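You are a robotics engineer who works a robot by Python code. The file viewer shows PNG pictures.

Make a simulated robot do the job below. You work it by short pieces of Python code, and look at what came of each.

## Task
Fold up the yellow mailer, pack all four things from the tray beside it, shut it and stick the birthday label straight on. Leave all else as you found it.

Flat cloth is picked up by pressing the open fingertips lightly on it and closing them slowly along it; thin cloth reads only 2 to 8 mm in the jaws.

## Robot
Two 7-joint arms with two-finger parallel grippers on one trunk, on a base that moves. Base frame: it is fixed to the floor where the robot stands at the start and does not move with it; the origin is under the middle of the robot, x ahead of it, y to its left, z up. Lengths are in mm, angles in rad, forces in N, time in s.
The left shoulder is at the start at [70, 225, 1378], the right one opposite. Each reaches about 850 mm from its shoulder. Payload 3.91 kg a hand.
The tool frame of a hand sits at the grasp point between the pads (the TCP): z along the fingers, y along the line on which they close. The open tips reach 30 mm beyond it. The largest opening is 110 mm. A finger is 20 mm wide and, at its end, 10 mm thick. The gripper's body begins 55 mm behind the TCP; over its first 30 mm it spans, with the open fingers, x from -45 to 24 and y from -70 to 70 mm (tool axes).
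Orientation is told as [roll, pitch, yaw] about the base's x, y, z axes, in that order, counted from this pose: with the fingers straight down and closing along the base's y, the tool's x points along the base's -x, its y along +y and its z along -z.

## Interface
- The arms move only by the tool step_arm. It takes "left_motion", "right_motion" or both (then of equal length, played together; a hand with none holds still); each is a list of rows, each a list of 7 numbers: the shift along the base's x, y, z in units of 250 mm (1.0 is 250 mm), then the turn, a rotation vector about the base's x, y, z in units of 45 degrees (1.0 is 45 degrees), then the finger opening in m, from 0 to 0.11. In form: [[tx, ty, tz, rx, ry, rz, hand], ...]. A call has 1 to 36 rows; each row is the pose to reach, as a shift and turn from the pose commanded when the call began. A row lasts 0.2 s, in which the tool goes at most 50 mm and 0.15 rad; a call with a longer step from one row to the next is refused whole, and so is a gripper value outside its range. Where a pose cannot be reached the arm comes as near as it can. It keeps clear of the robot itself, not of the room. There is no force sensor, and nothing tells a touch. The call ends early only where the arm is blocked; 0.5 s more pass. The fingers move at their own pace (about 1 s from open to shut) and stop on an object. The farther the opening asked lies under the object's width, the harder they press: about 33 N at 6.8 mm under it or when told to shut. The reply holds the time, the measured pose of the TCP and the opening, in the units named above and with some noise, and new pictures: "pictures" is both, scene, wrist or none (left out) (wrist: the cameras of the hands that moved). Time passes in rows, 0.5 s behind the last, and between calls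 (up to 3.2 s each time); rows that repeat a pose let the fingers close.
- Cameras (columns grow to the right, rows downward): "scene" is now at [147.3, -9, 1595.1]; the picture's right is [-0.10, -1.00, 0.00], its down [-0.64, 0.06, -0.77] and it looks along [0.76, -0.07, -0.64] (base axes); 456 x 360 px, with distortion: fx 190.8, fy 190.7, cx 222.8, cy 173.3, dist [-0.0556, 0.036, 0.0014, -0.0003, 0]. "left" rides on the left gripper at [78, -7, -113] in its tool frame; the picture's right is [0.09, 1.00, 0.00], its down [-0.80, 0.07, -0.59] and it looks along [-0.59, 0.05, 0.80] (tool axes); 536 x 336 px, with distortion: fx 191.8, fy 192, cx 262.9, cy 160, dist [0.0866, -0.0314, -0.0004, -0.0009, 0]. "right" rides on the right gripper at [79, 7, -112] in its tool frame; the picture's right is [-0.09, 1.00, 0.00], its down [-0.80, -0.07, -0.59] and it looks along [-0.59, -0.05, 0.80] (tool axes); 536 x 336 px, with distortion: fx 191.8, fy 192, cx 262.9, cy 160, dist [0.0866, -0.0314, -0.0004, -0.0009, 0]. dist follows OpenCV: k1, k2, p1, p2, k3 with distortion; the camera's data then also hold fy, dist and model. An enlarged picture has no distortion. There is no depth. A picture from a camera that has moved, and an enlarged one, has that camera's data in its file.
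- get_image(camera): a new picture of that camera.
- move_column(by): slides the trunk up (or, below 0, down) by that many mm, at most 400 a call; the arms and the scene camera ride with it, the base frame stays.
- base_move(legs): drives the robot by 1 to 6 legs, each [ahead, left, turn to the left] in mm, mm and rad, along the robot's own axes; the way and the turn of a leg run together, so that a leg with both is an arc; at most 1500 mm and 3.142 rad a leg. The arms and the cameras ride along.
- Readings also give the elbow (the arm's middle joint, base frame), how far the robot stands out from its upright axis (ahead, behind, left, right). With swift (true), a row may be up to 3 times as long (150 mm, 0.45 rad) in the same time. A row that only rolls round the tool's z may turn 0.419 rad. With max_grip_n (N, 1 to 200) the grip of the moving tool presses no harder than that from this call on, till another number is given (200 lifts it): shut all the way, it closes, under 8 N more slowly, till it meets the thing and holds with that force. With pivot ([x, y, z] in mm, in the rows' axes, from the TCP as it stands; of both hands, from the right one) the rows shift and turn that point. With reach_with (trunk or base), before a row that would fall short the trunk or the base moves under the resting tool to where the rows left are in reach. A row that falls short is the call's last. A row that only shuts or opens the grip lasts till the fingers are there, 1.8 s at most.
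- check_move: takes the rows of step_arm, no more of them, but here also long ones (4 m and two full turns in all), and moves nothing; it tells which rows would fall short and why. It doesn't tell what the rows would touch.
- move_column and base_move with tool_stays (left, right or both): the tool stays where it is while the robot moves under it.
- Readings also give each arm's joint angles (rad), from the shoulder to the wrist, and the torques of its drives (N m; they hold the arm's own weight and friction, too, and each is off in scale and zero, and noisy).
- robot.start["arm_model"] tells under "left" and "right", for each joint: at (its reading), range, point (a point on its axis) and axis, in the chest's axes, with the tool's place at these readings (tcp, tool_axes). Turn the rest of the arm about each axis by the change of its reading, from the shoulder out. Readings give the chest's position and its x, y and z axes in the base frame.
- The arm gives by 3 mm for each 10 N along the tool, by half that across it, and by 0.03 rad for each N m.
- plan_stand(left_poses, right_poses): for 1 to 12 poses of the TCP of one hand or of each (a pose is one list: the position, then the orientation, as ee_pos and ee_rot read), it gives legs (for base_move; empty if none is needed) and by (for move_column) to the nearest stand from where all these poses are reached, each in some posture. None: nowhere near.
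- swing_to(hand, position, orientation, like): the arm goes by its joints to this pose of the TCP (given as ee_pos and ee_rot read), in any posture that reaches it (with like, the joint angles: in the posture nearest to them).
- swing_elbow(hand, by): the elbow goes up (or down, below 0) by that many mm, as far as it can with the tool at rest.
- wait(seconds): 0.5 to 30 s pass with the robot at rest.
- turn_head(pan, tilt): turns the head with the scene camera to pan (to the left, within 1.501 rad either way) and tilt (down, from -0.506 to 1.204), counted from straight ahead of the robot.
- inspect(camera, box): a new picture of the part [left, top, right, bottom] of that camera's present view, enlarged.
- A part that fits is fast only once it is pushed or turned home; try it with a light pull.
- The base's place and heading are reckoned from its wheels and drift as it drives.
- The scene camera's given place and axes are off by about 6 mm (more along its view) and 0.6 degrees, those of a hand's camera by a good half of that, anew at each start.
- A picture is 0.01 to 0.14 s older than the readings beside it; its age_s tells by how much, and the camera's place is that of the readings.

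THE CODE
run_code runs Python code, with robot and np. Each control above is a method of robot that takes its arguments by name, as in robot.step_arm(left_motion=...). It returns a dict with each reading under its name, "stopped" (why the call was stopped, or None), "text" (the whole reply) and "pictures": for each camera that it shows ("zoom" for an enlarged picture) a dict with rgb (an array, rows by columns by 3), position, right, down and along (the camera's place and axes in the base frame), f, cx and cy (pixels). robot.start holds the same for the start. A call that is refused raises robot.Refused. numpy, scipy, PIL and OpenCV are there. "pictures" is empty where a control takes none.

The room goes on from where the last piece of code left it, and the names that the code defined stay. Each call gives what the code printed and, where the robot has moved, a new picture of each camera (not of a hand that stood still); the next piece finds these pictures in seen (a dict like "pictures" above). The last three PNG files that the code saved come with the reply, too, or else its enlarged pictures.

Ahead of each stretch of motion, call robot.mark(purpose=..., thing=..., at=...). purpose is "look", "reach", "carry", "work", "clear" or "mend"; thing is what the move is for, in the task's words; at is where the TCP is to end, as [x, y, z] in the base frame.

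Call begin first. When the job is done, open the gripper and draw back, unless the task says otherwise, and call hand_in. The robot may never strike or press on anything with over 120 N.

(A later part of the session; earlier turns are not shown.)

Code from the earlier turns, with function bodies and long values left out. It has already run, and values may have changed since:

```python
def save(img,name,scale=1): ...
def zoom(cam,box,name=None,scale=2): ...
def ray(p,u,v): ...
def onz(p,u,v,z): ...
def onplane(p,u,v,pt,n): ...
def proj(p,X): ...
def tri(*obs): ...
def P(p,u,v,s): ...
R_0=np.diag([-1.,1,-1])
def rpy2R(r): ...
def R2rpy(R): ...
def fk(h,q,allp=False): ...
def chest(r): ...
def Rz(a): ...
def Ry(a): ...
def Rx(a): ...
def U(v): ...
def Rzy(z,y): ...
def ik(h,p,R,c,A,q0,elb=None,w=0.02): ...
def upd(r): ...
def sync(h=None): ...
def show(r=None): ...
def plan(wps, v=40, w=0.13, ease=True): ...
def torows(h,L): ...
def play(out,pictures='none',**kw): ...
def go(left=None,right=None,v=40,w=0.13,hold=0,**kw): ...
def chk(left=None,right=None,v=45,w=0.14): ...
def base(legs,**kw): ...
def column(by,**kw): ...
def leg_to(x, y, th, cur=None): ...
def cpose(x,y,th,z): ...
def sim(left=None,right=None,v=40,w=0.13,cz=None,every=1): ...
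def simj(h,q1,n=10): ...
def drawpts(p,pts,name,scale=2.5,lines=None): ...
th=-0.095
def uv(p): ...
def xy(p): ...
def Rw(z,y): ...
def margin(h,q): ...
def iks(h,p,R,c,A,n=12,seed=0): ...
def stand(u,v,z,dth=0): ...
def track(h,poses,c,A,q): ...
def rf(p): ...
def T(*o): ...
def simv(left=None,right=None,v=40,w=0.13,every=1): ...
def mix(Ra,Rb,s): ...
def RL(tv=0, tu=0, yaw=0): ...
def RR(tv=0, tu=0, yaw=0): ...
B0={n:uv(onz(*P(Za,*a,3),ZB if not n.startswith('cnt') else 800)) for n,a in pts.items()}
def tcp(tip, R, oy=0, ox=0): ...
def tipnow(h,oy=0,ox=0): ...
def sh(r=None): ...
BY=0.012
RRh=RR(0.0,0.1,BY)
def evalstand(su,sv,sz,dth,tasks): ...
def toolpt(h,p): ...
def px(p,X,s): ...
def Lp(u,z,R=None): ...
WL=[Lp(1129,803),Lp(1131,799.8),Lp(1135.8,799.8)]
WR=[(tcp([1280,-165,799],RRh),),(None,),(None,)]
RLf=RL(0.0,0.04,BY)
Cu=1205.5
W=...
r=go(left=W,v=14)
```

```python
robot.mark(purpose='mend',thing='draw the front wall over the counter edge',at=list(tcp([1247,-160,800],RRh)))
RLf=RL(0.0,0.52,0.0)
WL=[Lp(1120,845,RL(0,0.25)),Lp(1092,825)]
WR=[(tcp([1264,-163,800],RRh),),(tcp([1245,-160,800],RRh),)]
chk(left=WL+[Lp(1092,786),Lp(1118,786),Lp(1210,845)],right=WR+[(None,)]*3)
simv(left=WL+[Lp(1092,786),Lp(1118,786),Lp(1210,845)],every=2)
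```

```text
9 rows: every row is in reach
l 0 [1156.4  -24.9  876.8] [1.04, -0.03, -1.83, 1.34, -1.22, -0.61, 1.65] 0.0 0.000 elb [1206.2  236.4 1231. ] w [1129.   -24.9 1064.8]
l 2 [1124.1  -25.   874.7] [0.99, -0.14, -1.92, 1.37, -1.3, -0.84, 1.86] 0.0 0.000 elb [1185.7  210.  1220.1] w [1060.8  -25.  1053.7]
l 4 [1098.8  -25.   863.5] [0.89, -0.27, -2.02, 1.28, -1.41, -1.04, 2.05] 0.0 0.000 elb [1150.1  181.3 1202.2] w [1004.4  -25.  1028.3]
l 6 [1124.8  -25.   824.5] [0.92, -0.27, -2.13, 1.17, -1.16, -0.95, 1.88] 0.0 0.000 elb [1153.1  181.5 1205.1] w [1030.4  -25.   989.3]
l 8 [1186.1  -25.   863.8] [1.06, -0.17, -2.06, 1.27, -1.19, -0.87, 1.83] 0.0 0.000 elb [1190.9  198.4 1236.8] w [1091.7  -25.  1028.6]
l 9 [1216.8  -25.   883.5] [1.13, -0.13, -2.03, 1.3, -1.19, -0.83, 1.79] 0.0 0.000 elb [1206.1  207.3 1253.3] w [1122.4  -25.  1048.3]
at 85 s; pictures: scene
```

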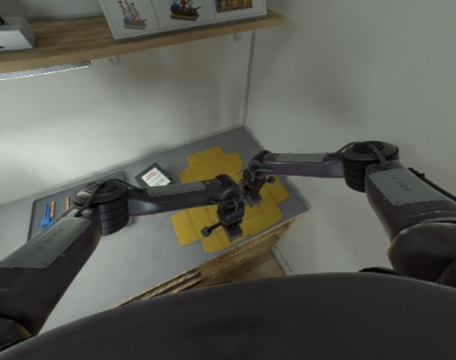

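```python
r=go(left=WL,right=WR,v=14,w=0.1); sh(r)
Za=zoom('scene',[165,140,315,275],'a.png',2.5)
```

```text
l tcp [1098.2  -25.1  863.7] tip [1113.2  -25.1  837.7] open 50.2 err [-0.6 -0.1  0.2] rot err [ 3.  -2.  -1.2] elb [1151.2  182.  1200.9]
   q [0.885, -0.269, -2.016, 1.285, -1.442, -1.051, 2.075] tau [9.0, -6.82, 7.47, 5.18, -0.21, -0.5, 0.04]
r tcp [1244.5 -162.   832.9] tip [1247.8 -162.   803.1] open 0.1 err [ 2.5 -2.   3. ] rot err [  0.3 -11.   -3.7] elb [1033.7 -301.1 1271. ]
   q [1.14, 0.572, -1.93, 1.361, -0.813, -0.288, 0.461] tau [11.78, 1.68, 2.7, 1.27, -0.51, 0.78, -0.03]
t 87.0 chest [ 845.4  132.6 1385.1] out [523.0, 265.0, 290.0, 452.0]
at 87 s; pictures: scene, right, left, a.png
```

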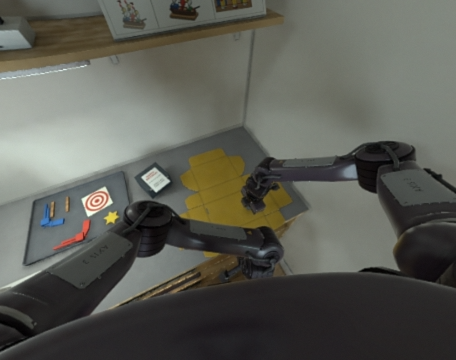

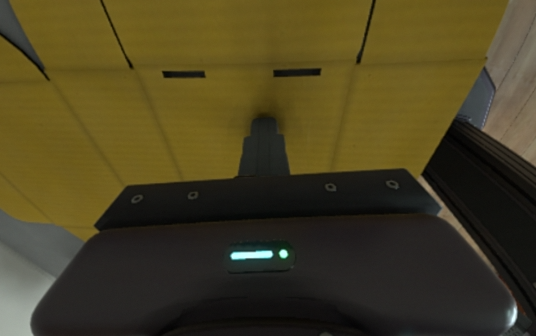

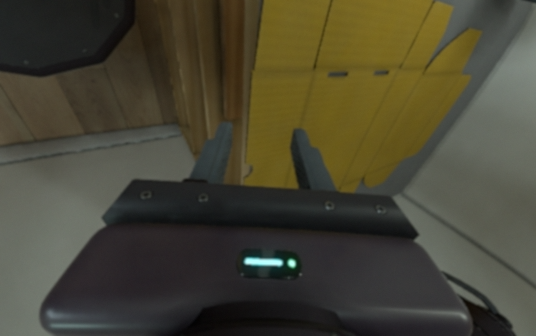

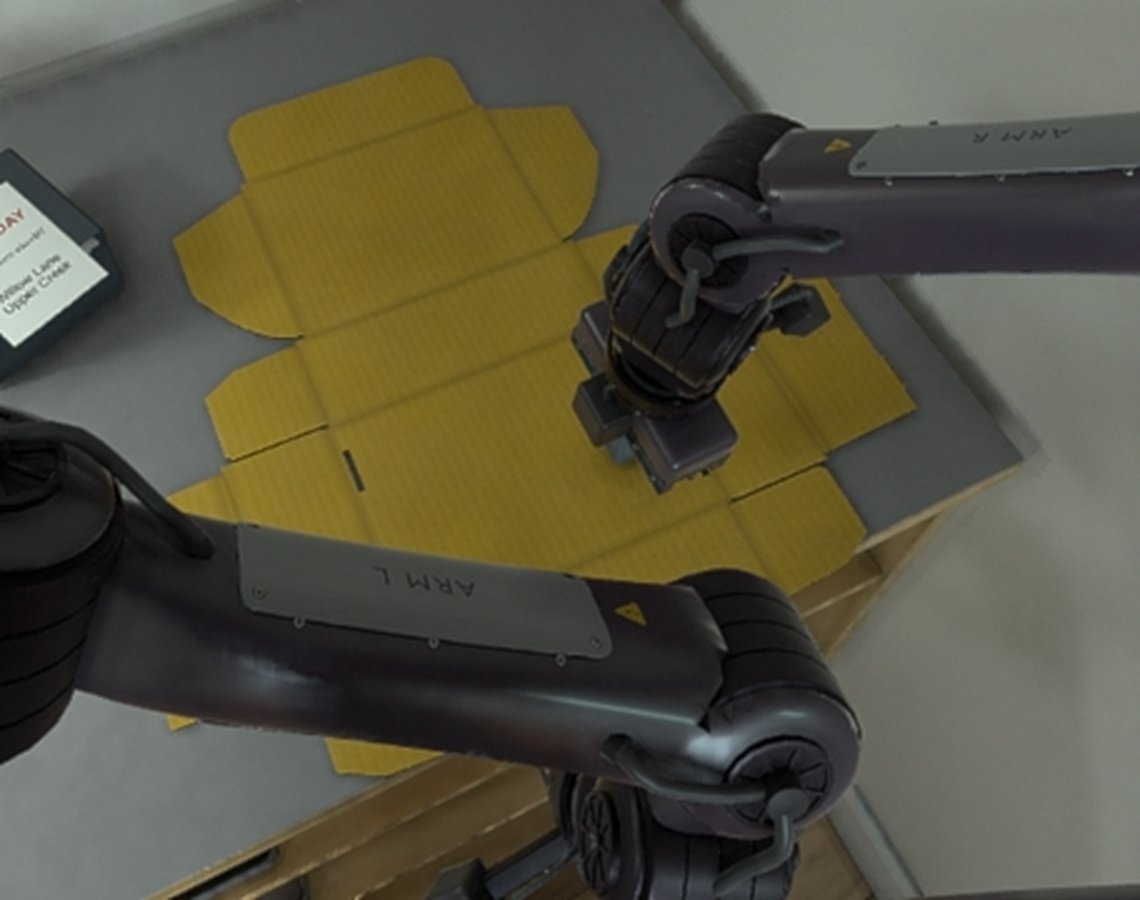

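```python
def R2(a): return np.array([[np.cos(a),-np.sin(a)],[np.sin(a),np.cos(a)]])
O0=np.array([1207.5,-106.6]); Y0=0.016
BM={n:R2(-Y0)@(v[:2]-O0) for n,v in B0.items() if not n.startswith('cnt')}
print({n:np.round(v).tolist() for n,v in BM.items()})
def fit2(A_,B_):
    A_=np.array(A_);B_=np.array(B_); a=A_-A_.mean(0); b=B_-B_.mean(0)
    y=np.arctan2((a[:,0]*b[:,1]-a[:,1]*b[:,0]).sum(),(a*b).sum()); o=B_.mean(0)-R2(y)@A_.mean(0)
    return o,y,np.linalg.norm(A_@R2(y).T+o-B_,axis=1)
def fitblank(p,s,d,z=802.5):
    o,y,e=fit2([BM[n] for n in d],[uv(onz(*P(p,*a,s),z))[:2] for a in d.values()]); print('origin',o,'yaw %.3f'%y,'res',e); return o,y
o,y=fitblank(Za,2.5,dict(cutFR=(732,501),cutBL=(327,426),wingcutL=(301,337),wingcutR=(563,241),inFR=(914,408),wingL1=(173,241),wingR1=(569,107),slotBLn=(361,490),inFL=(171,730)))
L13=seen['left']
for a in [(252,70),(247,160),(314,68),(300,170),(242,130)]: print(a,uv(onz(L13,*a,802)))
```

```text
{'cutFL': [0.0, 112.0], 'cutFR': [1.0, -113.0], 'cutBL': [158.0, 113.0], 'slotFLn': [23.0, 107.0], 'slotFLf': [54.0, 108.0], 'slotBLn': [104.0, 107.0], 'slotBLf': [135.0, 108.0], 'slotFRn': [23.0, -108.0], 'frontL': [-71.0, 112.0], 'frontR': [-71.0, -110.0], 'notchL': [-71.0, 11.0], 'notchR': [-70.0, -11.0], 'earFL': [-54.0, 184.0], 'earFLb': [-66.0, 159.0], 'earFR': [-52.0, -184.0], 'wingcutL': [232.0, 105.0], 'wingcutR': [231.0, -104.0], 'backTL': [227.0, 113.0], 'lidTL': [379.0, 103.0], 'lidTR': [380.0, -103.0], 'tuckL': [380.0, 99.0], 'tuckR': [381.0, -98.0], 'tuckT1': [448.0, 70.0], 'tuckT2': [449.0, -75.0], 'wingL1': [349.0, 167.0], 'wingL2': [296.0, 167.0], 'wingR1': [351.0, -169.0], 'wingR2': [299.0, -167.0], 'sideFL': [1.0, 188.0], 'inFL': [7.0, 265.0], 'sideFR': [1.0, -187.0], 'inFR': [8.0, -266.0], 'sideBL': [156.0, 189.0], 'crF':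 [-0.0, 32.0], 'crB': [155.0, -1.0], 'crL': [231.0, -1.0]}
origin [1187.4  -99.3] yaw -0.020 res [1.8 0.4 0.6 0.9 1.3 0.4 2.6 0.6 0.8]
(252, 70) [1119.8   13.9  802. ]
(247, 160) [1118.5  -80.   802. ]
(314, 68) [1189.5   13.3  802. ]
(300, 170) [1207.5 -124.7  802. ]
(242, 130) [1111.4  -40.6  802. ]
at 87 s; pictures: none, as the robot has not moved
```

```python
robot.mark(purpose='work',thing='fold up the front wall',at=list(tcp([1150,-25,842],RLf,-25)))
Cu=1188.5; L_=70.5; dF=np.array([np.sin(.52),-np.cos(.52)])
def E(a,r_=L_): a=np.radians(a); return np.array([Cu-r_*np.cos(a),800.5+r_*np.sin(a)])
W=[Lp(1108,800),Lp(1117,792.5),Lp(1122,792.5)]+[Lp(*(E(a)+k*dF+[0.7,0])) for a,k in [(3,9),(9,9),(18,9.5),(30,10),(45,10.5)]]
r=go(left=W,v=[25,10,4,3,8,12,16,20]); sh(r)
Za=zoom('scene',[165,140,315,275],'a.png',2)
```

```text
l tcp [1151.2  -22.3  877.5] tip [1165.9  -22.2  851.4] open 50.7 err [-0.1  2.7 -2.2] rot err [ 6.   7.  -3.2] elb [1175.4  217.4 1198. ]
   q [0.899, -0.131, -1.859, 1.326, -1.386, -1.105, 1.852] tau [12.57, -6.72, 8.69, 4.57, -0.06, -1.8, 0.22]
r tcp [1245.5 -160.9  833.3] tip [1248.8 -160.8  803.5] open 0.1 err [ 3.5 -0.9  3.4] rot err [  2.3 -11.   -5.7] elb [1029.9 -301.6 1271.8]
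   q [1.138, 0.571, -1.929, 1.356, -0.81, -0.286, 0.461] tau [11.19, 3.46, 1.25, 1.72, -0.83, 0.59, -0.14]
t 89.7 chest [ 846.8  135.5 1386.4] out [524.0, 265.0, 286.0, 451.0]
at 90 s; pictures: scene, left, a.png
```

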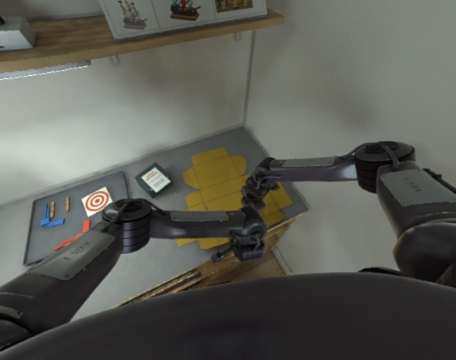

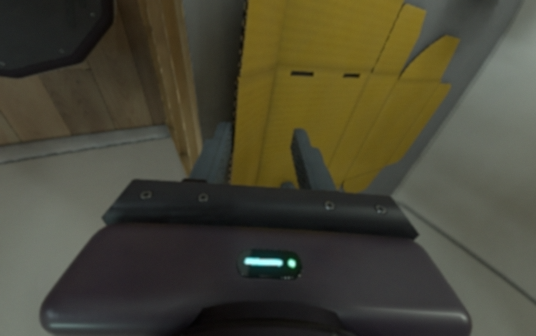

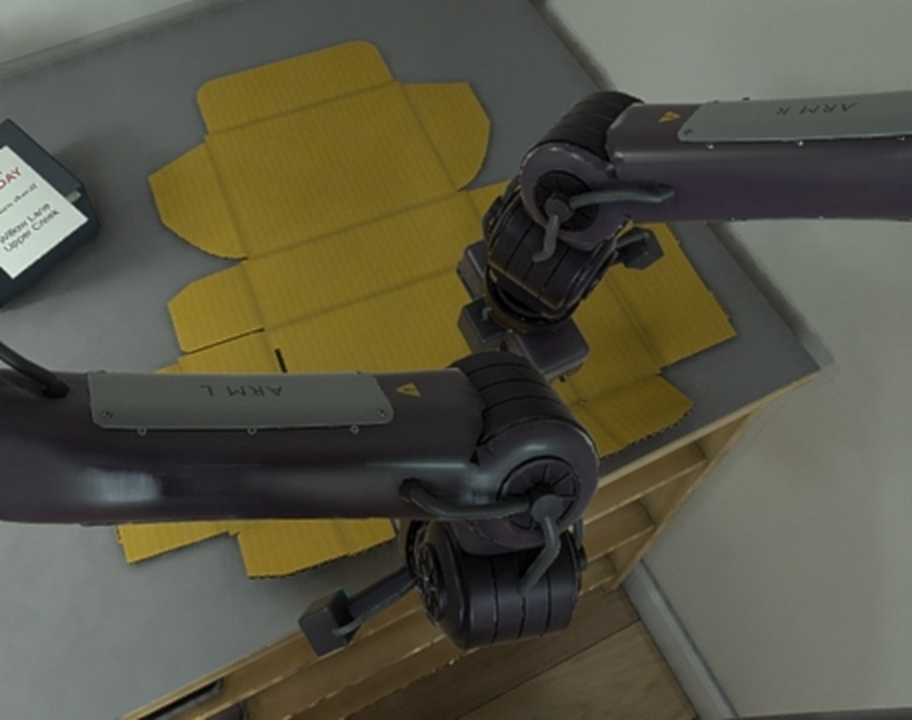

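```python
Zb=zoom('left',[170,20,400,190],'b.png',2.3)
R14=robot.get_image(camera='right')['pictures']['right']; save(R14['rgb'],'c.png',2.2)
o,y=fitblank(Za,2,dict(cutBL=(263,330),wingcutL=(246,258),wingcutR=(458,190),inFR=(735,335),wingL1=(149,179),wingR1=(468,85),inFL=(128,562)))
```

```text
origin [1192.8  -95.9] yaw -0.067 res [0.8 0.4 1.7 0.9 0.6 3.5 1.7]
at 90 s; pictures: b.png, c.png
```

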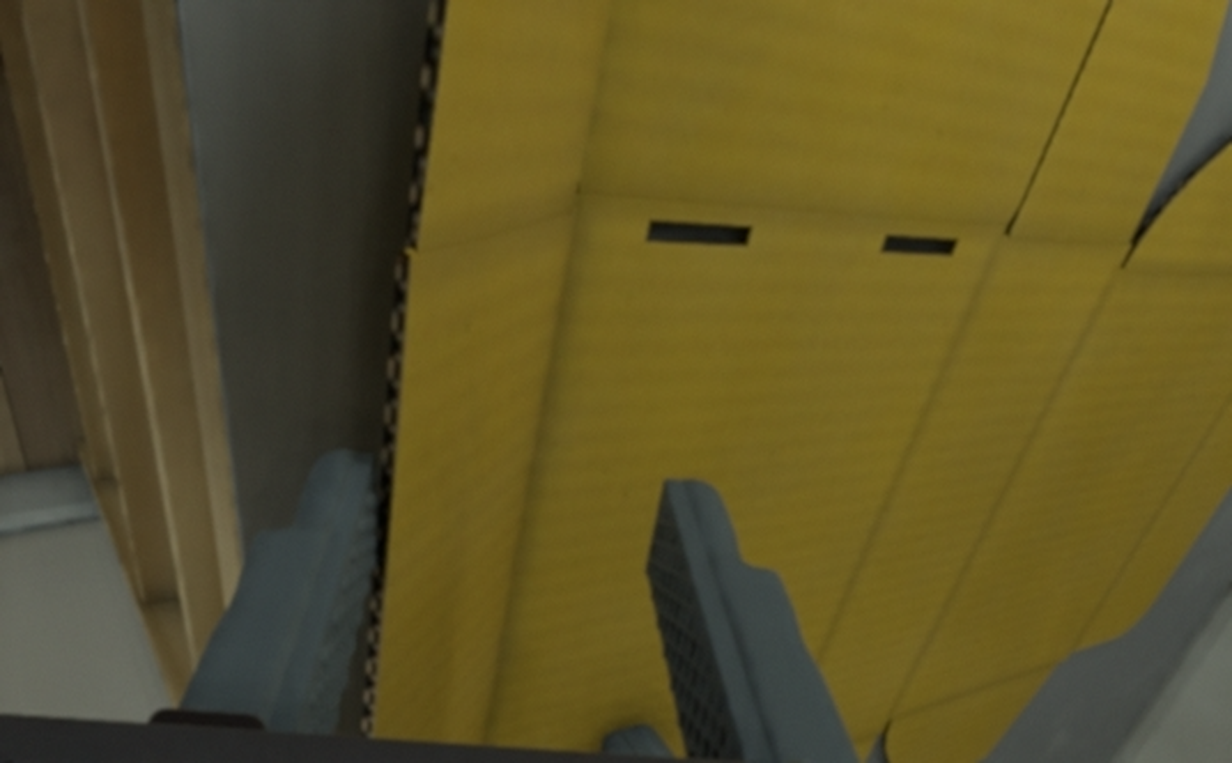

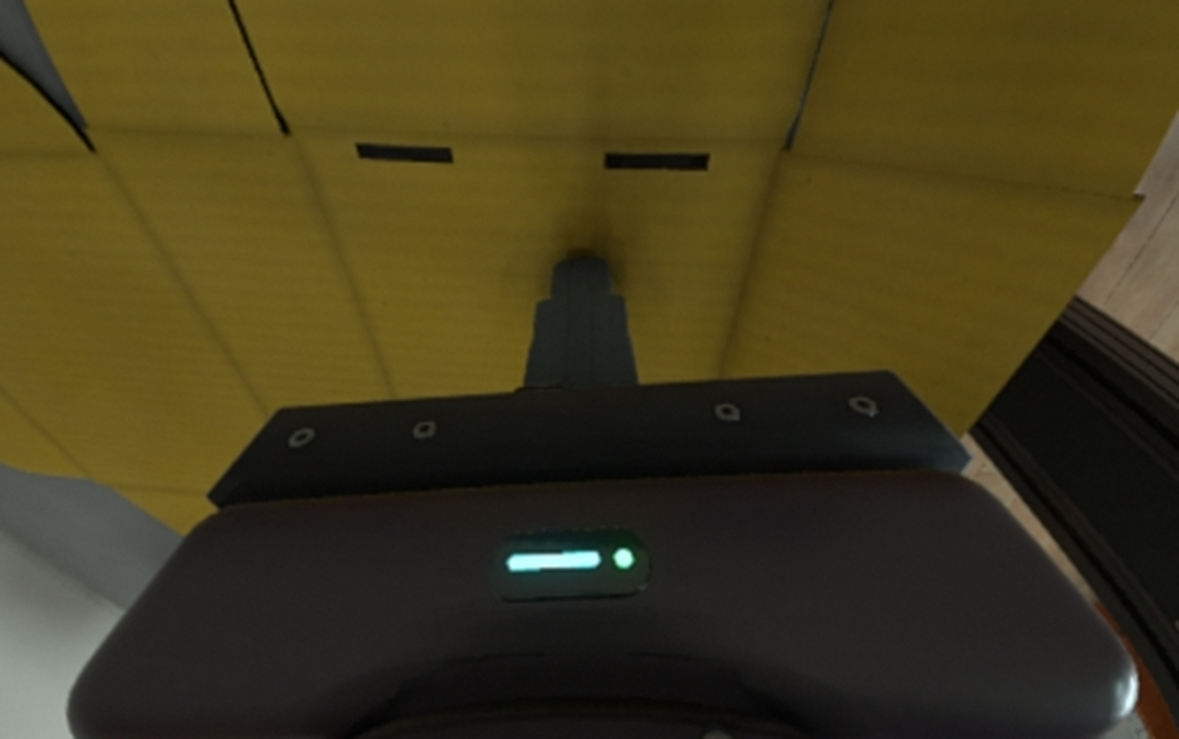

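```python
cr=[uv(onz(*P(Zb,*a,2.3),802.5)) for a in [(578,192),(540,440),(488,735)]]; print(cr)
print('P',tipnow('left',-25.3))
def RLt(t,yaw): return Rz(th+yaw)@Ry(-t)@Rz(-np.pi/2)@R_0
def RRt(t,yaw): return Rz(th+yaw)@Ry(-t)@Rz(np.pi/2)@R_0
def pinchpose(C,phi,r_,yaw,Rf=RLt):
    # wall rises from crease point C toward the robot side; tip centre at radius r_
    a=np.radians(phi); d=Rz(yaw)@np.array([-np.cos(a),0,np.sin(a)]); R=Rf(np.pi/2-a,yaw)
    return (tcp(np.array(C)+d*r_,R),R)
C1=[1197,-25,801.5]
W=[pinchpose(C1,a,38,-0.04) for a in (58,75,90,105,120)]
simv(left=W,every=2); chk(left=W)
```

```text
[array([1203.8,   17.5,  802.5]), array([1200.6,  -38.5,  802.5]), array([1192.5, -134.7,  802.5])]
P [1143.9  -22.   838.9]
l 0 [1161.   -23.6  859.2] [0.93, -0.14, -1.97, 1.29, -1.21, -1.08, 1.75] 0.0 0.000 elb [1176.5  213.7 1205.8] w [1060.3  -19.5 1020.3]
l 2 [1173.3  -24.1  864.5] [0.99, -0.06, -1.88, 1.32, -1.17, -0.85, 1.61] 0.0 0.000 elb [1196.5  232.8 1218.4] w [1106.2  -21.3 1042.3]
l 4 [1185.3  -24.5  868. ] [1.01, -0.01, -1.79, 1.28, -1.18, -0.64, 1.49] 0.0 0.000 elb [1206.1  245.1 1224.8] w [1152.3  -23.2 1055.1]
l 6 [1197.   -25.   869.5] [1.02, 0.0, -1.72, 1.17, -1.2, -0.44, 1.36] 0.0 0.000 elb [1209.1  247.  1228.1] w [1197.   -24.9 1059.5]
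l 8 [1208.7  -25.5  868. ] [1.03, -0.04, -1.67, 0.97, -1.25, -0.24, 1.22] 0.0 0.000 elb [1206.1  235.3 1230.6] w [1241.7  -26.7 1055.1]
l 10 [1220.   -25.9  864.9] [1.04, -0.17, -1.67, 0.63, -1.32, 0.0, 1.02] 0.0 0.000 elb [1191.8  199.7 1236.4] w [1285.   -28.5 1043.5]
l 12 [1231.   -26.4  860.4] [1.15, -0.37, -2.51, 0.45, -0.94, 0.96, 1.34] 0.0 0.000 elb [1172.3  152.3 1260.8] w [1325.9  -30.1 1025. ]
10 rows: left hand would fall short: row 10 (row 10: the arm would meet the robot's body; short by 7.0 mm and 0.105 rad; the last pose is in reach with the trunk moved by -50.0 mm; with reach_with the robot looks for a place from which the rows are in reach)
at 90 s; pictures: scene
```

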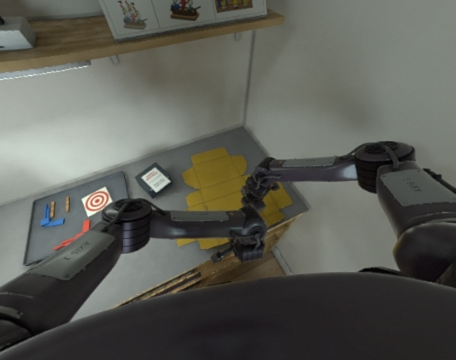

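```python
C1=[1201,-25,801.5]
p,R=pinchpose(C1,58,38,-0.06)
r=go(left=[Lp(1151,836),(p,R)],v=[6,10]); 
r=go(left=[(None,None,0.0)]); sh(r)
Za=zoom('scene',[165,140,315,275],'a.png',2)
```

```text
l tcp [1167.   -22.3  859.3] tip [1183.3  -23.3  834.1] open 8.9 err [1.9 0.5 0.1] rot err [  6.8 -18.  -16.3] elb [1182.9  217.5 1204.2]
   q [0.935, -0.119, -1.969, 1.318, -1.203, -1.108, 1.712] tau [8.61, -5.35, 7.32, 4.1, 0.69, 0.3, 0.68]
r tcp [1243.5 -162.4  833.1] tip [1246.8 -162.4  803.3] open 0.1 err [ 1.5 -2.4  3.2] rot err [  0.3 -11.   -3.7] elb [1032.5 -307.2 1271.1]
   q [1.138, 0.571, -1.93, 1.354, -0.81, -0.286, 0.459] tau [12.46, 2.07, 2.1, 2.29, -0.67, 0.72, -0.08]
t 92.1 chest [ 845.   134.9 1385.6] out [523.0, 265.0, 285.0, 451.0]
at 92 s; pictures: scene, left, a.png
```

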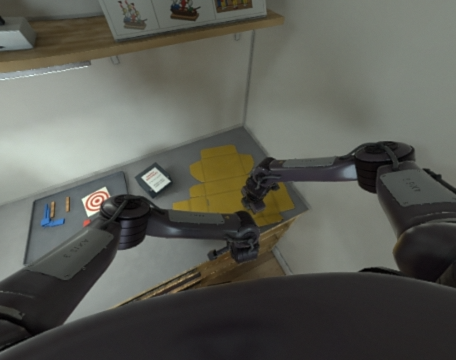

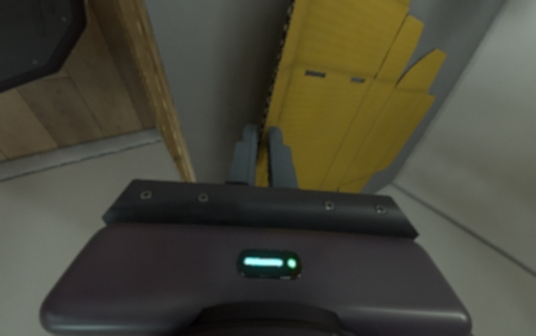

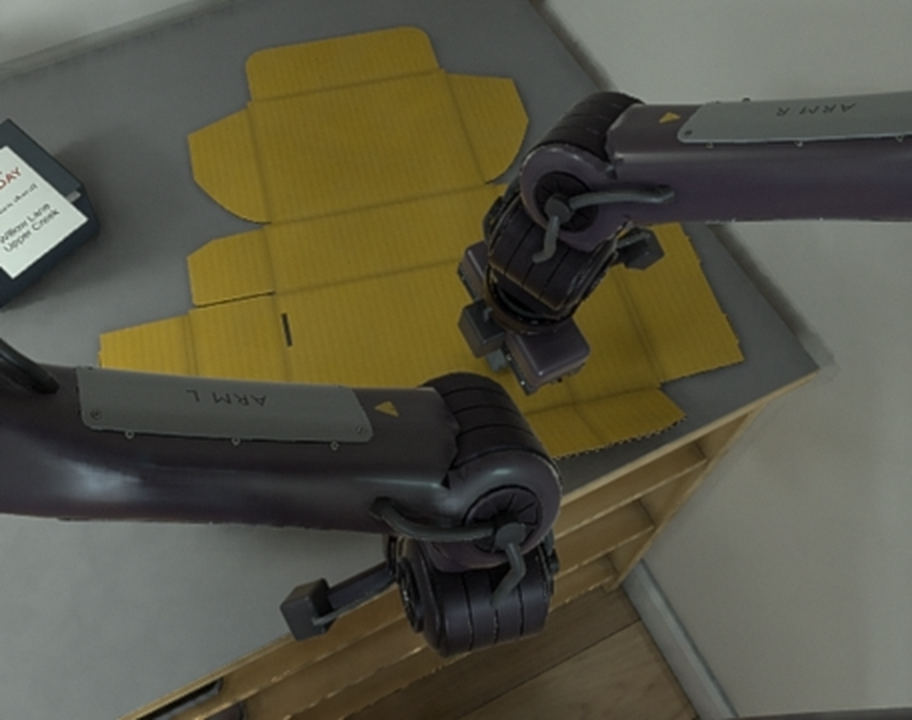

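```python
Zb=zoom('left',[200,50,360,190],'b.png',2.5)
R14=robot.get_image(camera='right')['pictures']['right']; save(R14['rgb'],'c.png',2.2)
o,y=fitblank(Za,2,dict(cutBL=(273,294),wingcutL=(270,222),wingcutR=(484,184),inFR=(744,361),wingL1=(189,135),wingR1=(512,79),slotBLn=(290,345)))
upd(robot.inspect(camera='left',box=[0,0,536,336])); 
```

```text
origin [1209.4  -92.8] yaw -0.214 res [1.6 1.2 1.2 0.6 1.7 1.4 0.2]
at 92 s; pictures: b.png, c.png
```

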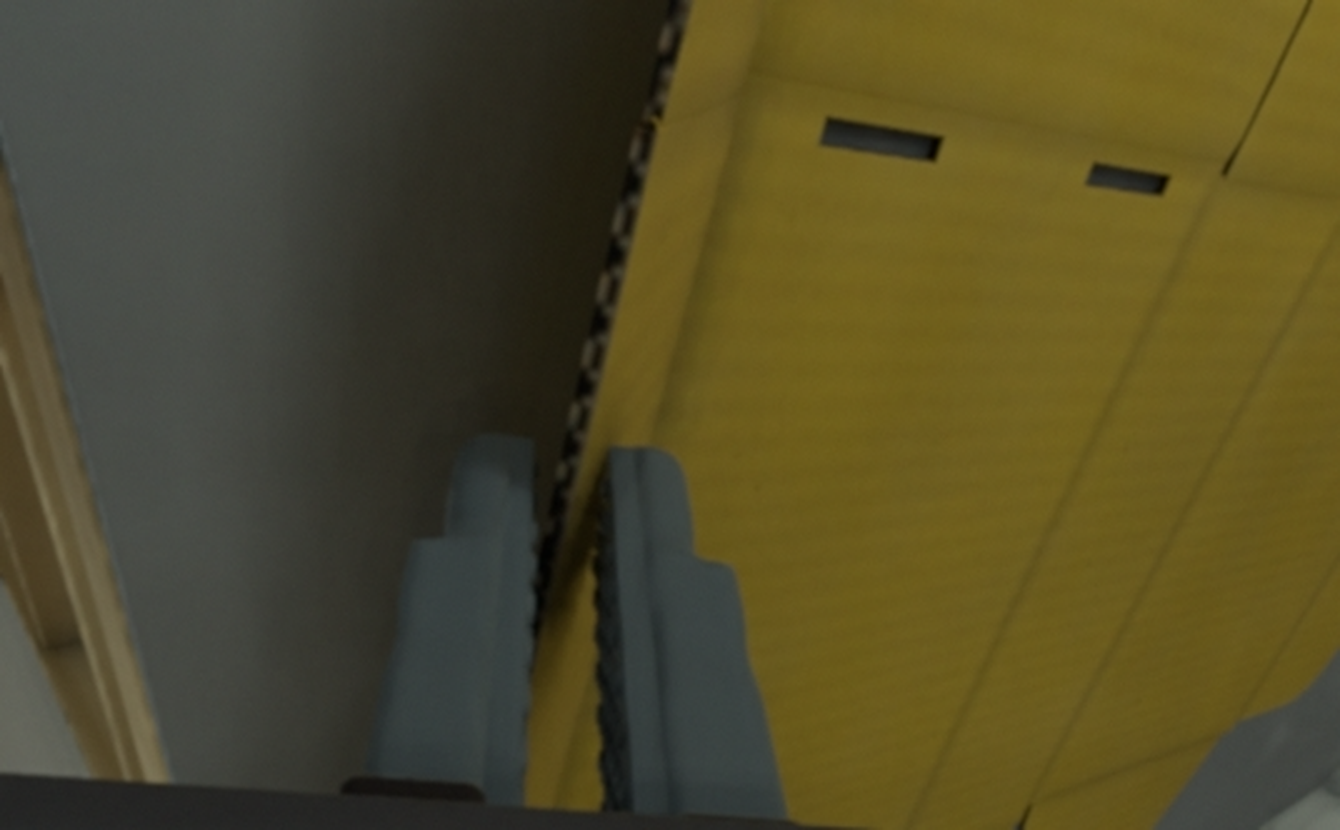

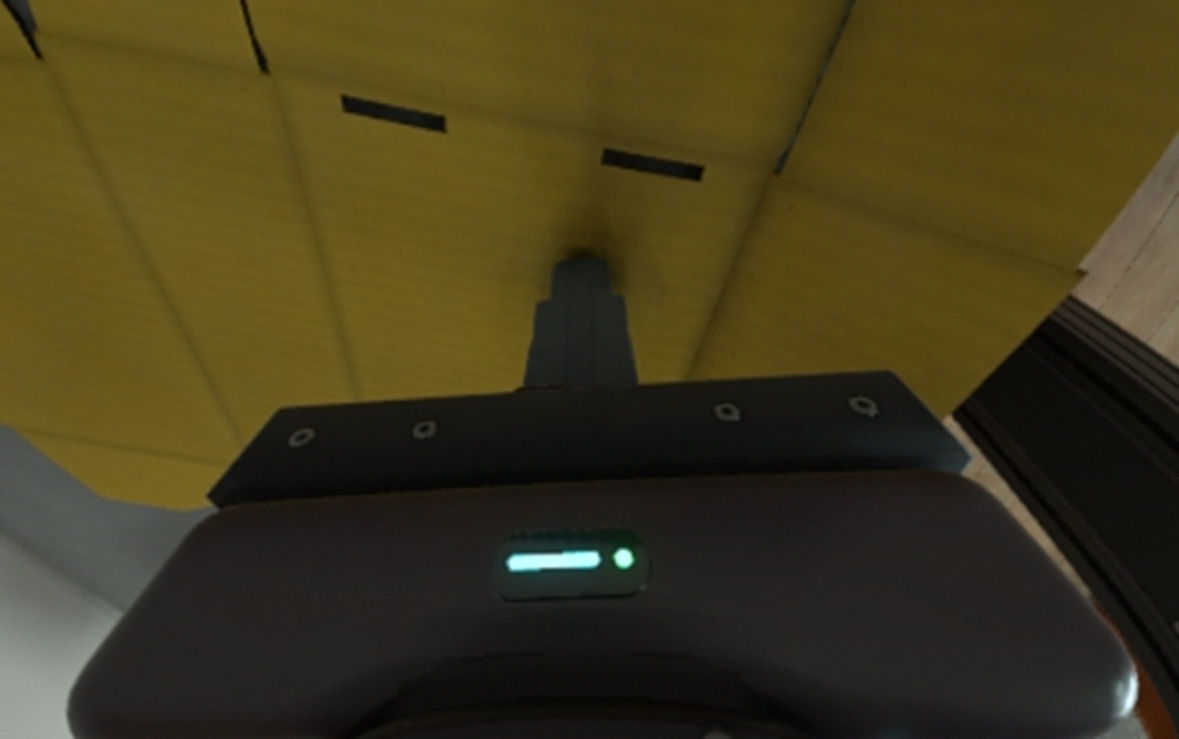

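```python
r=go(right=[(tcp([1250,-161,818],RRh),)],v=10,pictures='none'); sh(r)
Zb=zoom('left',[200,50,360,190],'b.png',2)
Za=zoom('scene',[165,140,315,275],'a.png',2)
```

```text
l tcp [1167.5  -23.7  861.4] tip [1184.1  -24.5  836.4] open 7.5 err [ 2.5 -0.8  2.2] rot err [ 11.2 -27.3 -10.4] elb [1176.   217.1 1202. ]
   q [0.93, -0.126, -1.965, 1.307, -1.215, -1.121, 1.721] tau [7.24, -4.64, 6.45, 5.02, 0.31, 1.07, 0.55]
r tcp [1247.7 -161.3  849.2] tip [1250.8 -161.2  819.4] open 0.1 err [ 0.7 -0.3  1.3] rot err [ 2.2 -3.   0.3] elb [1034.9 -308.1 1279.4]
   q [1.164, 0.586, -1.913, 1.393, -0.857, -0.286, 0.478] tau [17.41, 1.88, 5.63, 0.72, 0.21, 0.05, -0.08]
t 93.5 chest [ 846.5  133.  1387. ] out [526.0, 265.0, 284.0, 455.0]
at 94 s; pictures: scene, right, b.png, a.png
```

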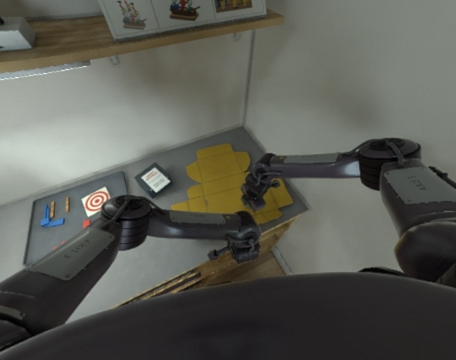

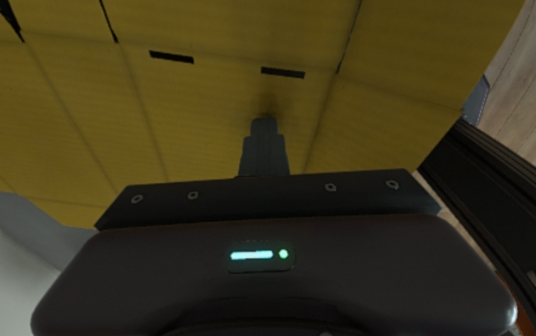

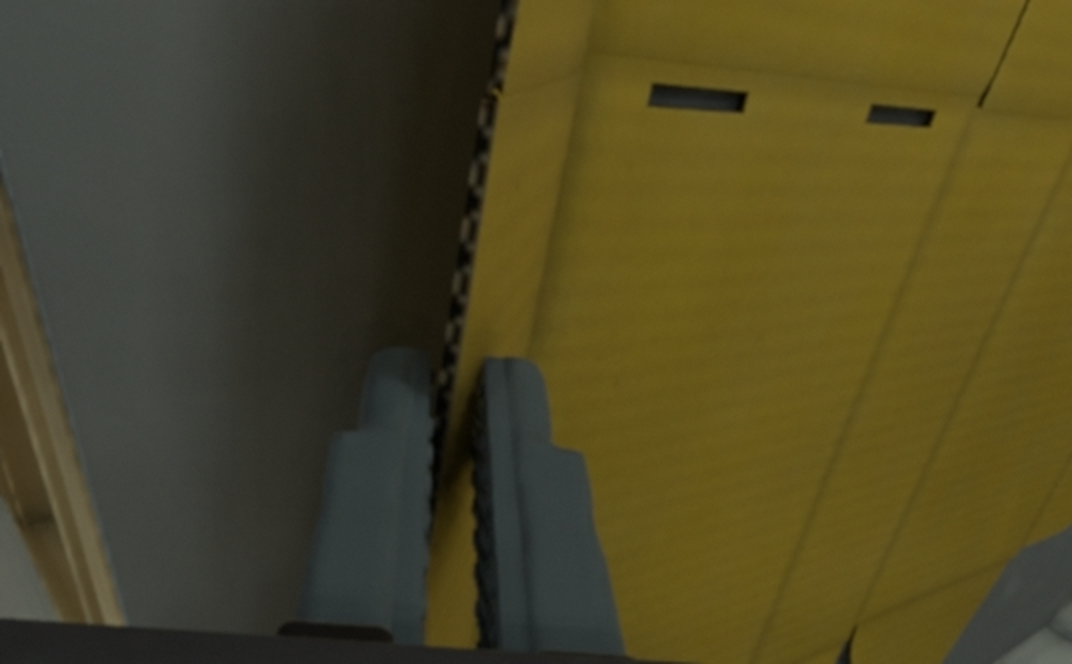

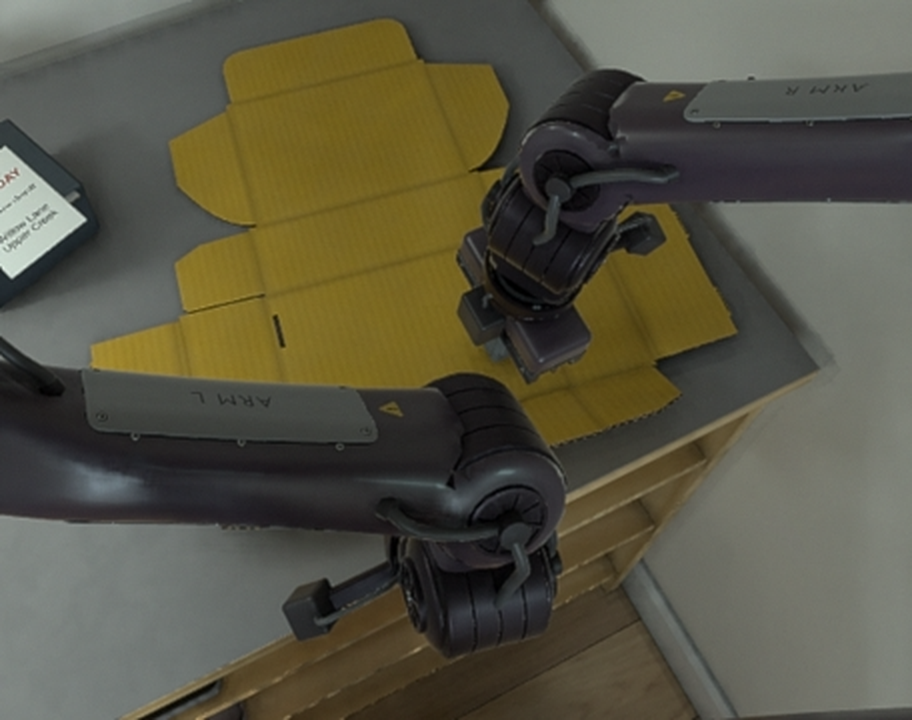

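```python
c1=uv(onz(*P(Zb,584,75,2),802.5)); c2=uv(onz(*P(Zb,530,340,2),802.5)); print(c1,c2)
def hingeang(p,u,v,s,c,axis,zero,L):
    # angle (deg) of a panel whose rim (distance L from the hinge line c,axis) is seen at the pixel; zero = flat direction
    o,d=ray(*P(p,u,v,s)); o=uv(o); d=uv(d); axis=U(axis); zero=U(np.array(zero)-axis*(np.array(zero)@axis)); up_=np.cross(axis,zero); up_=up_*np.sign(up_[2] if abs(up_[2])>.1 else 1)
    o2=np.array([(o-c)@zero,(o-c)@up_]); d2=np.array([d@zero,d@up_])
    ts=np.roots([d2@d2,2*o2@d2,o2@o2-L*L])
    return [(round(float(np.degrees(np.arctan2(*(o2+t*d2)[::-1]))),1),np.round(o+t*d,1)) for t in np.real(ts)]
for a in [(505,85),(455,380)]: print(hingeang(Zb,*a,2,c1,c2-c1,[-1,0,0],70.5))
o,y=fitblank(Za,2,dict(cutBL=(263,295),wingcutL=(256,226),wingcutR=(469,172),inFR=(737,332),wingL1=(170,141),wingR1=(492,66),slotBLn=(283,347)))
```

```text
[1234.7   12.7  802.5] [1226.2  -42.3  802.5]
[(-115.7, array([1262.8,   -5.3,  739. ])), (39.8, array([1182. ,   26.1,  847.7]))]
[(-115.1, array([1249.1,  -90.5,  738.7])), (39.6, array([1175.3,  -15.8,  847.4]))]
origin [1216.7  -99.3] yaw -0.146 res [3.3 2.3 1.5 2.8 1.7 4.2 3.7]
at 94 s; pictures: none, as the robot has not moved
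```

```python
robot.mark(purpose='work',thing='fold up the front wall',at=list(pinchpose([1142,-2,801.5],105,56,-0.04)[0]))
W=[pinchpose([1208,-24,802],60,56,-0.06),pinchpose([1180,-15,802],75,56,-0.05),pinchpose([1152,-5,801.5],90,56,-0.04),pinchpose([1142,-2,801.5],105,56,-0.04)]
WR=[(tcp([1250,-161,835],RRh),),(None,),(None,),(None,)]
c_=chk(left=W,right=WR)
if 'every row' in c_['text']:
    r=go(left=W,right=WR,v=14,w=0.09); sh(r)
    Zb=zoom('left',[170,0,400,190],'b.png',2)
    Za=zoom('scene',[165,140,315,275],'a.png',2)
```

```text
7 rows: every row is in reach
l tcp [1164.8   -3.2  885.4] tip [1157.2   -2.9  856.4] open 2.0 err [ 0.5 -0.3  0.8] rot err [ 1.8 -5.9 -1.2] elb [1215.5  271.8 1227.9]
   q [1.019, 0.08, -1.667, 1.244, -1.302, -0.227, 1.368] tau [11.99, -3.45, 7.96, 4.75, 0.08, 0.58, 0.13]
r tcp [1247.  -162.9  865.7] tip [1250.  -162.8  835.9] open 0.1 err [-0.  -1.9  0.8] rot err [ 0.2 -2.   0.3] elb [1029.1 -316.6 1285. ]
   q [1.194, 0.618, -1.897, 1.452, -0.895, -0.295, 0.499] tau [17.75, 2.42, 5.96, 1.37, 0.23, 0.05, -0.02]
t 96.2 chest [ 847.9  135.  1385.5] out [526.0, 265.0, 295.0, 462.0]
at 96 s; pictures: scene, right, left, b.png, a.png
```

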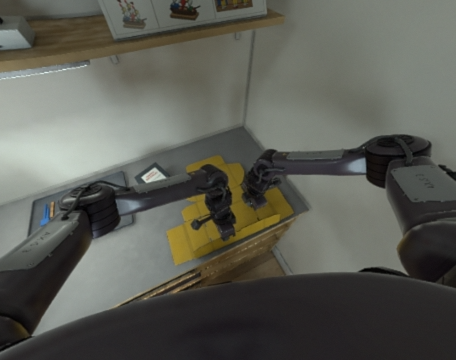

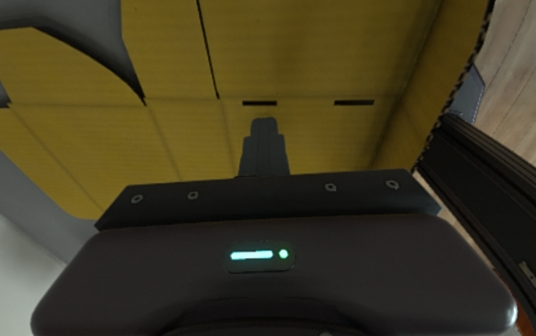

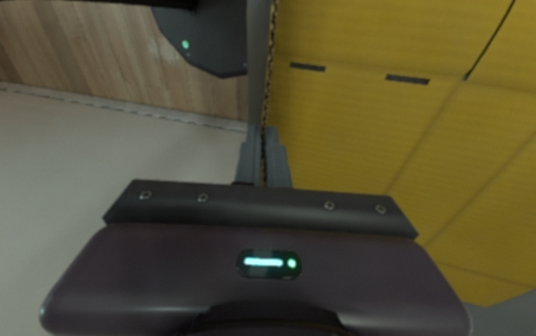

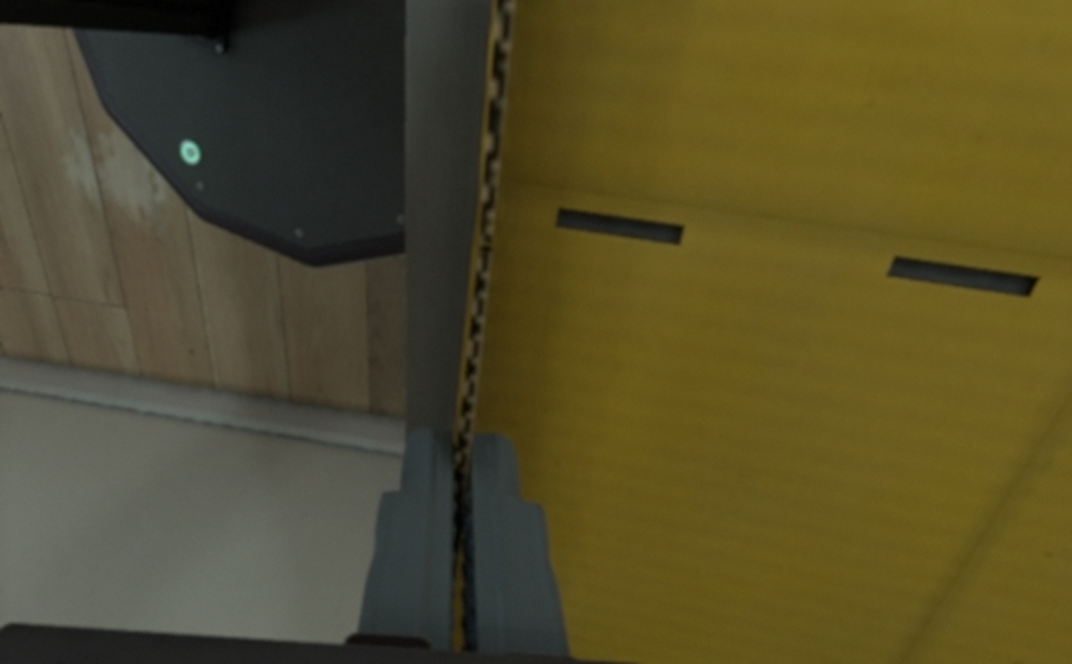

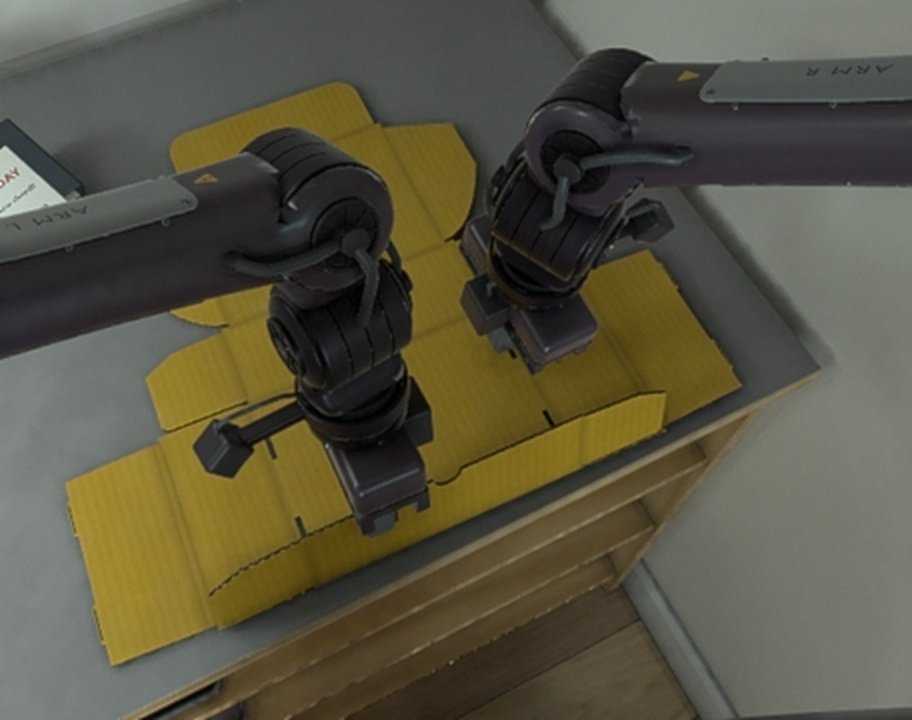

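```python
r=go(left=[(None,None,0.08)]); sh(r)
Zb=zoom('left',[130,0,400,190],'b.png',2)
Za=zoom('scene',[165,140,315,275],'a.png',2)
```

```text
l tcp [1166.2   -4.6  883.3] tip [1158.4   -4.2  854.3] open 79.6 err [ 2.  -1.7 -1.3] rot err [2.1 2.1 0.8] elb [1218.8  269.9 1225.9]
   q [1.018, 0.08, -1.663, 1.234, -1.302, -0.22, 1.361] tau [13.72, -3.3, 8.17, 5.26, -0.02, 0.12, 0.09]
r tcp [1246.9 -163.   865.7] tip [1249.9 -163.   835.9] open 0.1 err [-0.1 -2.   0.8] rot err [ 0.2 -2.   0.3] elb [1029.1 -316.6 1285. ]
   q [1.194, 0.618, -1.897, 1.45, -0.895, -0.293, 0.499] tau [17.18, 1.76, 5.69, 1.33, 0.23, 0.19, -0.05]
t 97.5 chest [ 847.7  135.1 1385.6] out [526.0, 265.0, 295.0, 462.0]
at 98 s; pictures: scene, left, b.png, a.png
```

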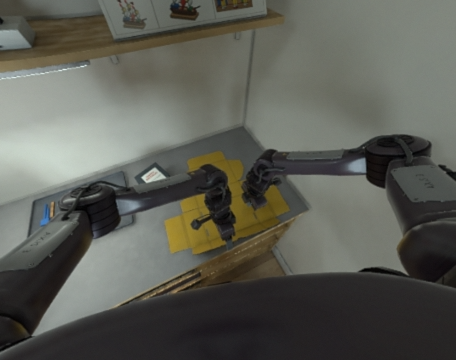

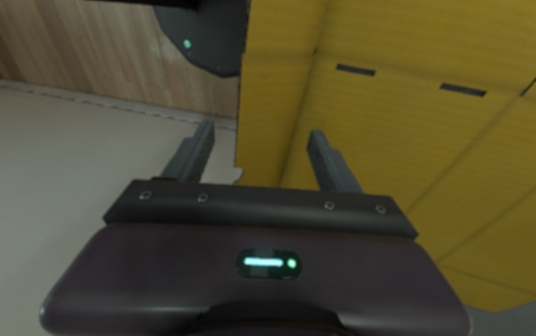

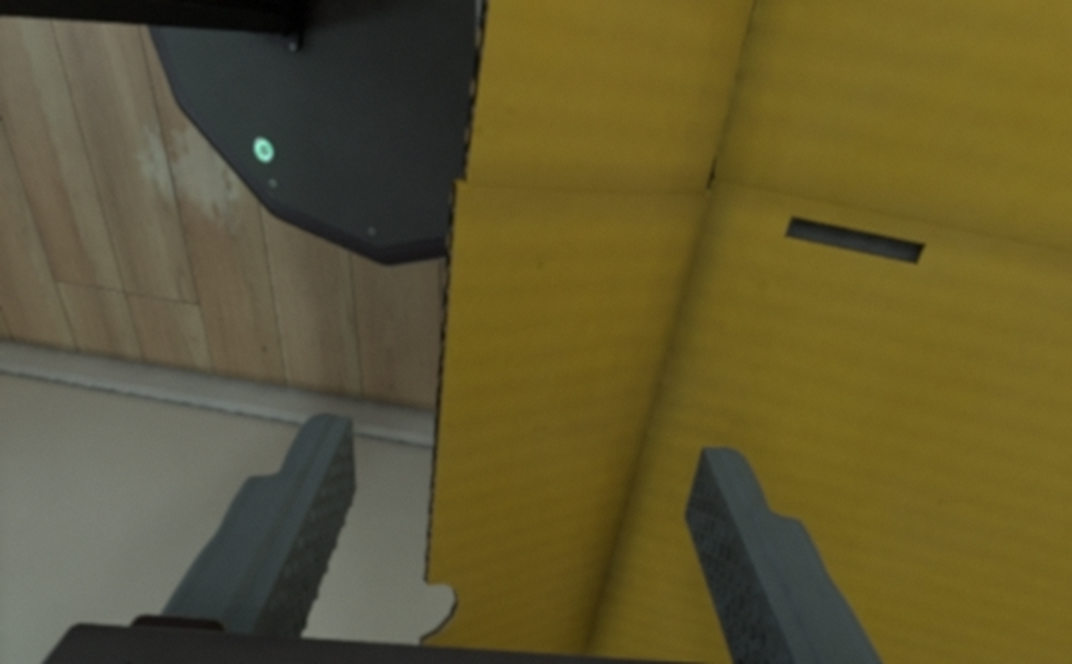

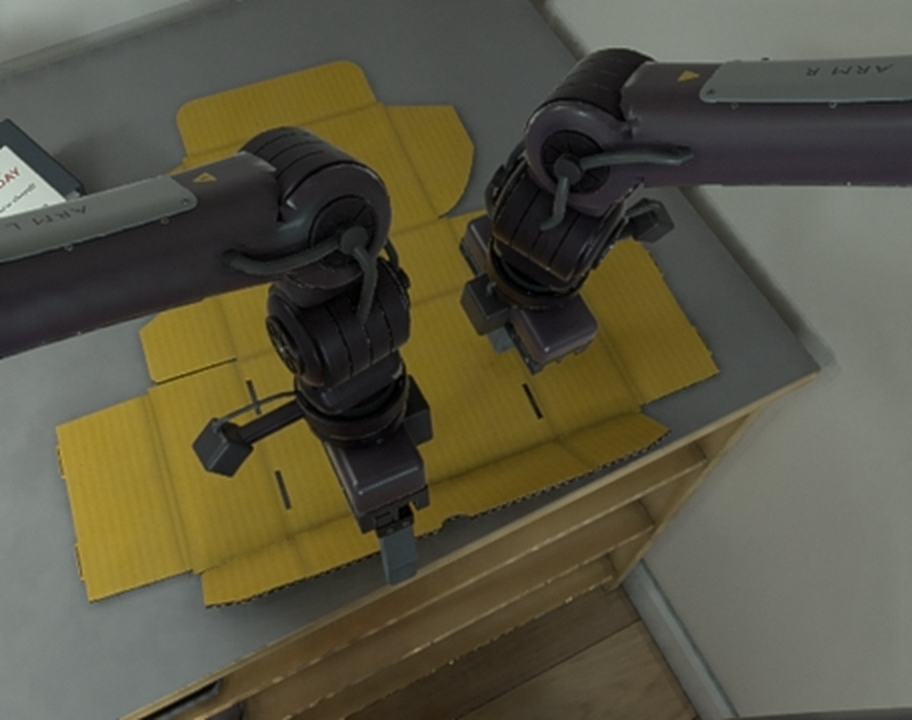

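```python
c1=uv(onz(*P(Zb,710,190,2),802.5)); c2=uv(onz(*P(Zb,590,640,2),802.5)); print(c1,c2)
for a in [(456,182),(427,578)]: print(hingeang(Zb,*a,2,c1,c2-c1,[-1,0,0],70.5))
o,y=fitblank(Za,2,dict(cutBL=(236,359),wingcutR=(437,216),inFR=(719,372),inFL=(89,601),wingR1=(453,106),slotFLn=(289,508),slotFRn=(540,417)))
```

```text
[1186.9   47.1  802.5] [1173.4 -103.5  802.5]
[(-11.8, array([1117.1,   41.1,  788.1])), (50.1, array([1141.9,   51.3,  856.6]))]
[(-10.4, array([1104. , -101.2,  789.7])), (49.2, array([1132.3,  -45.4,  855.9]))]
origin [1175.4  -62.6] yaw -0.082 res [1.2 2.3 0.8 0.6 1.5 0.4 0.6]
at 98 s; pictures: none, as the robot has not moved
```

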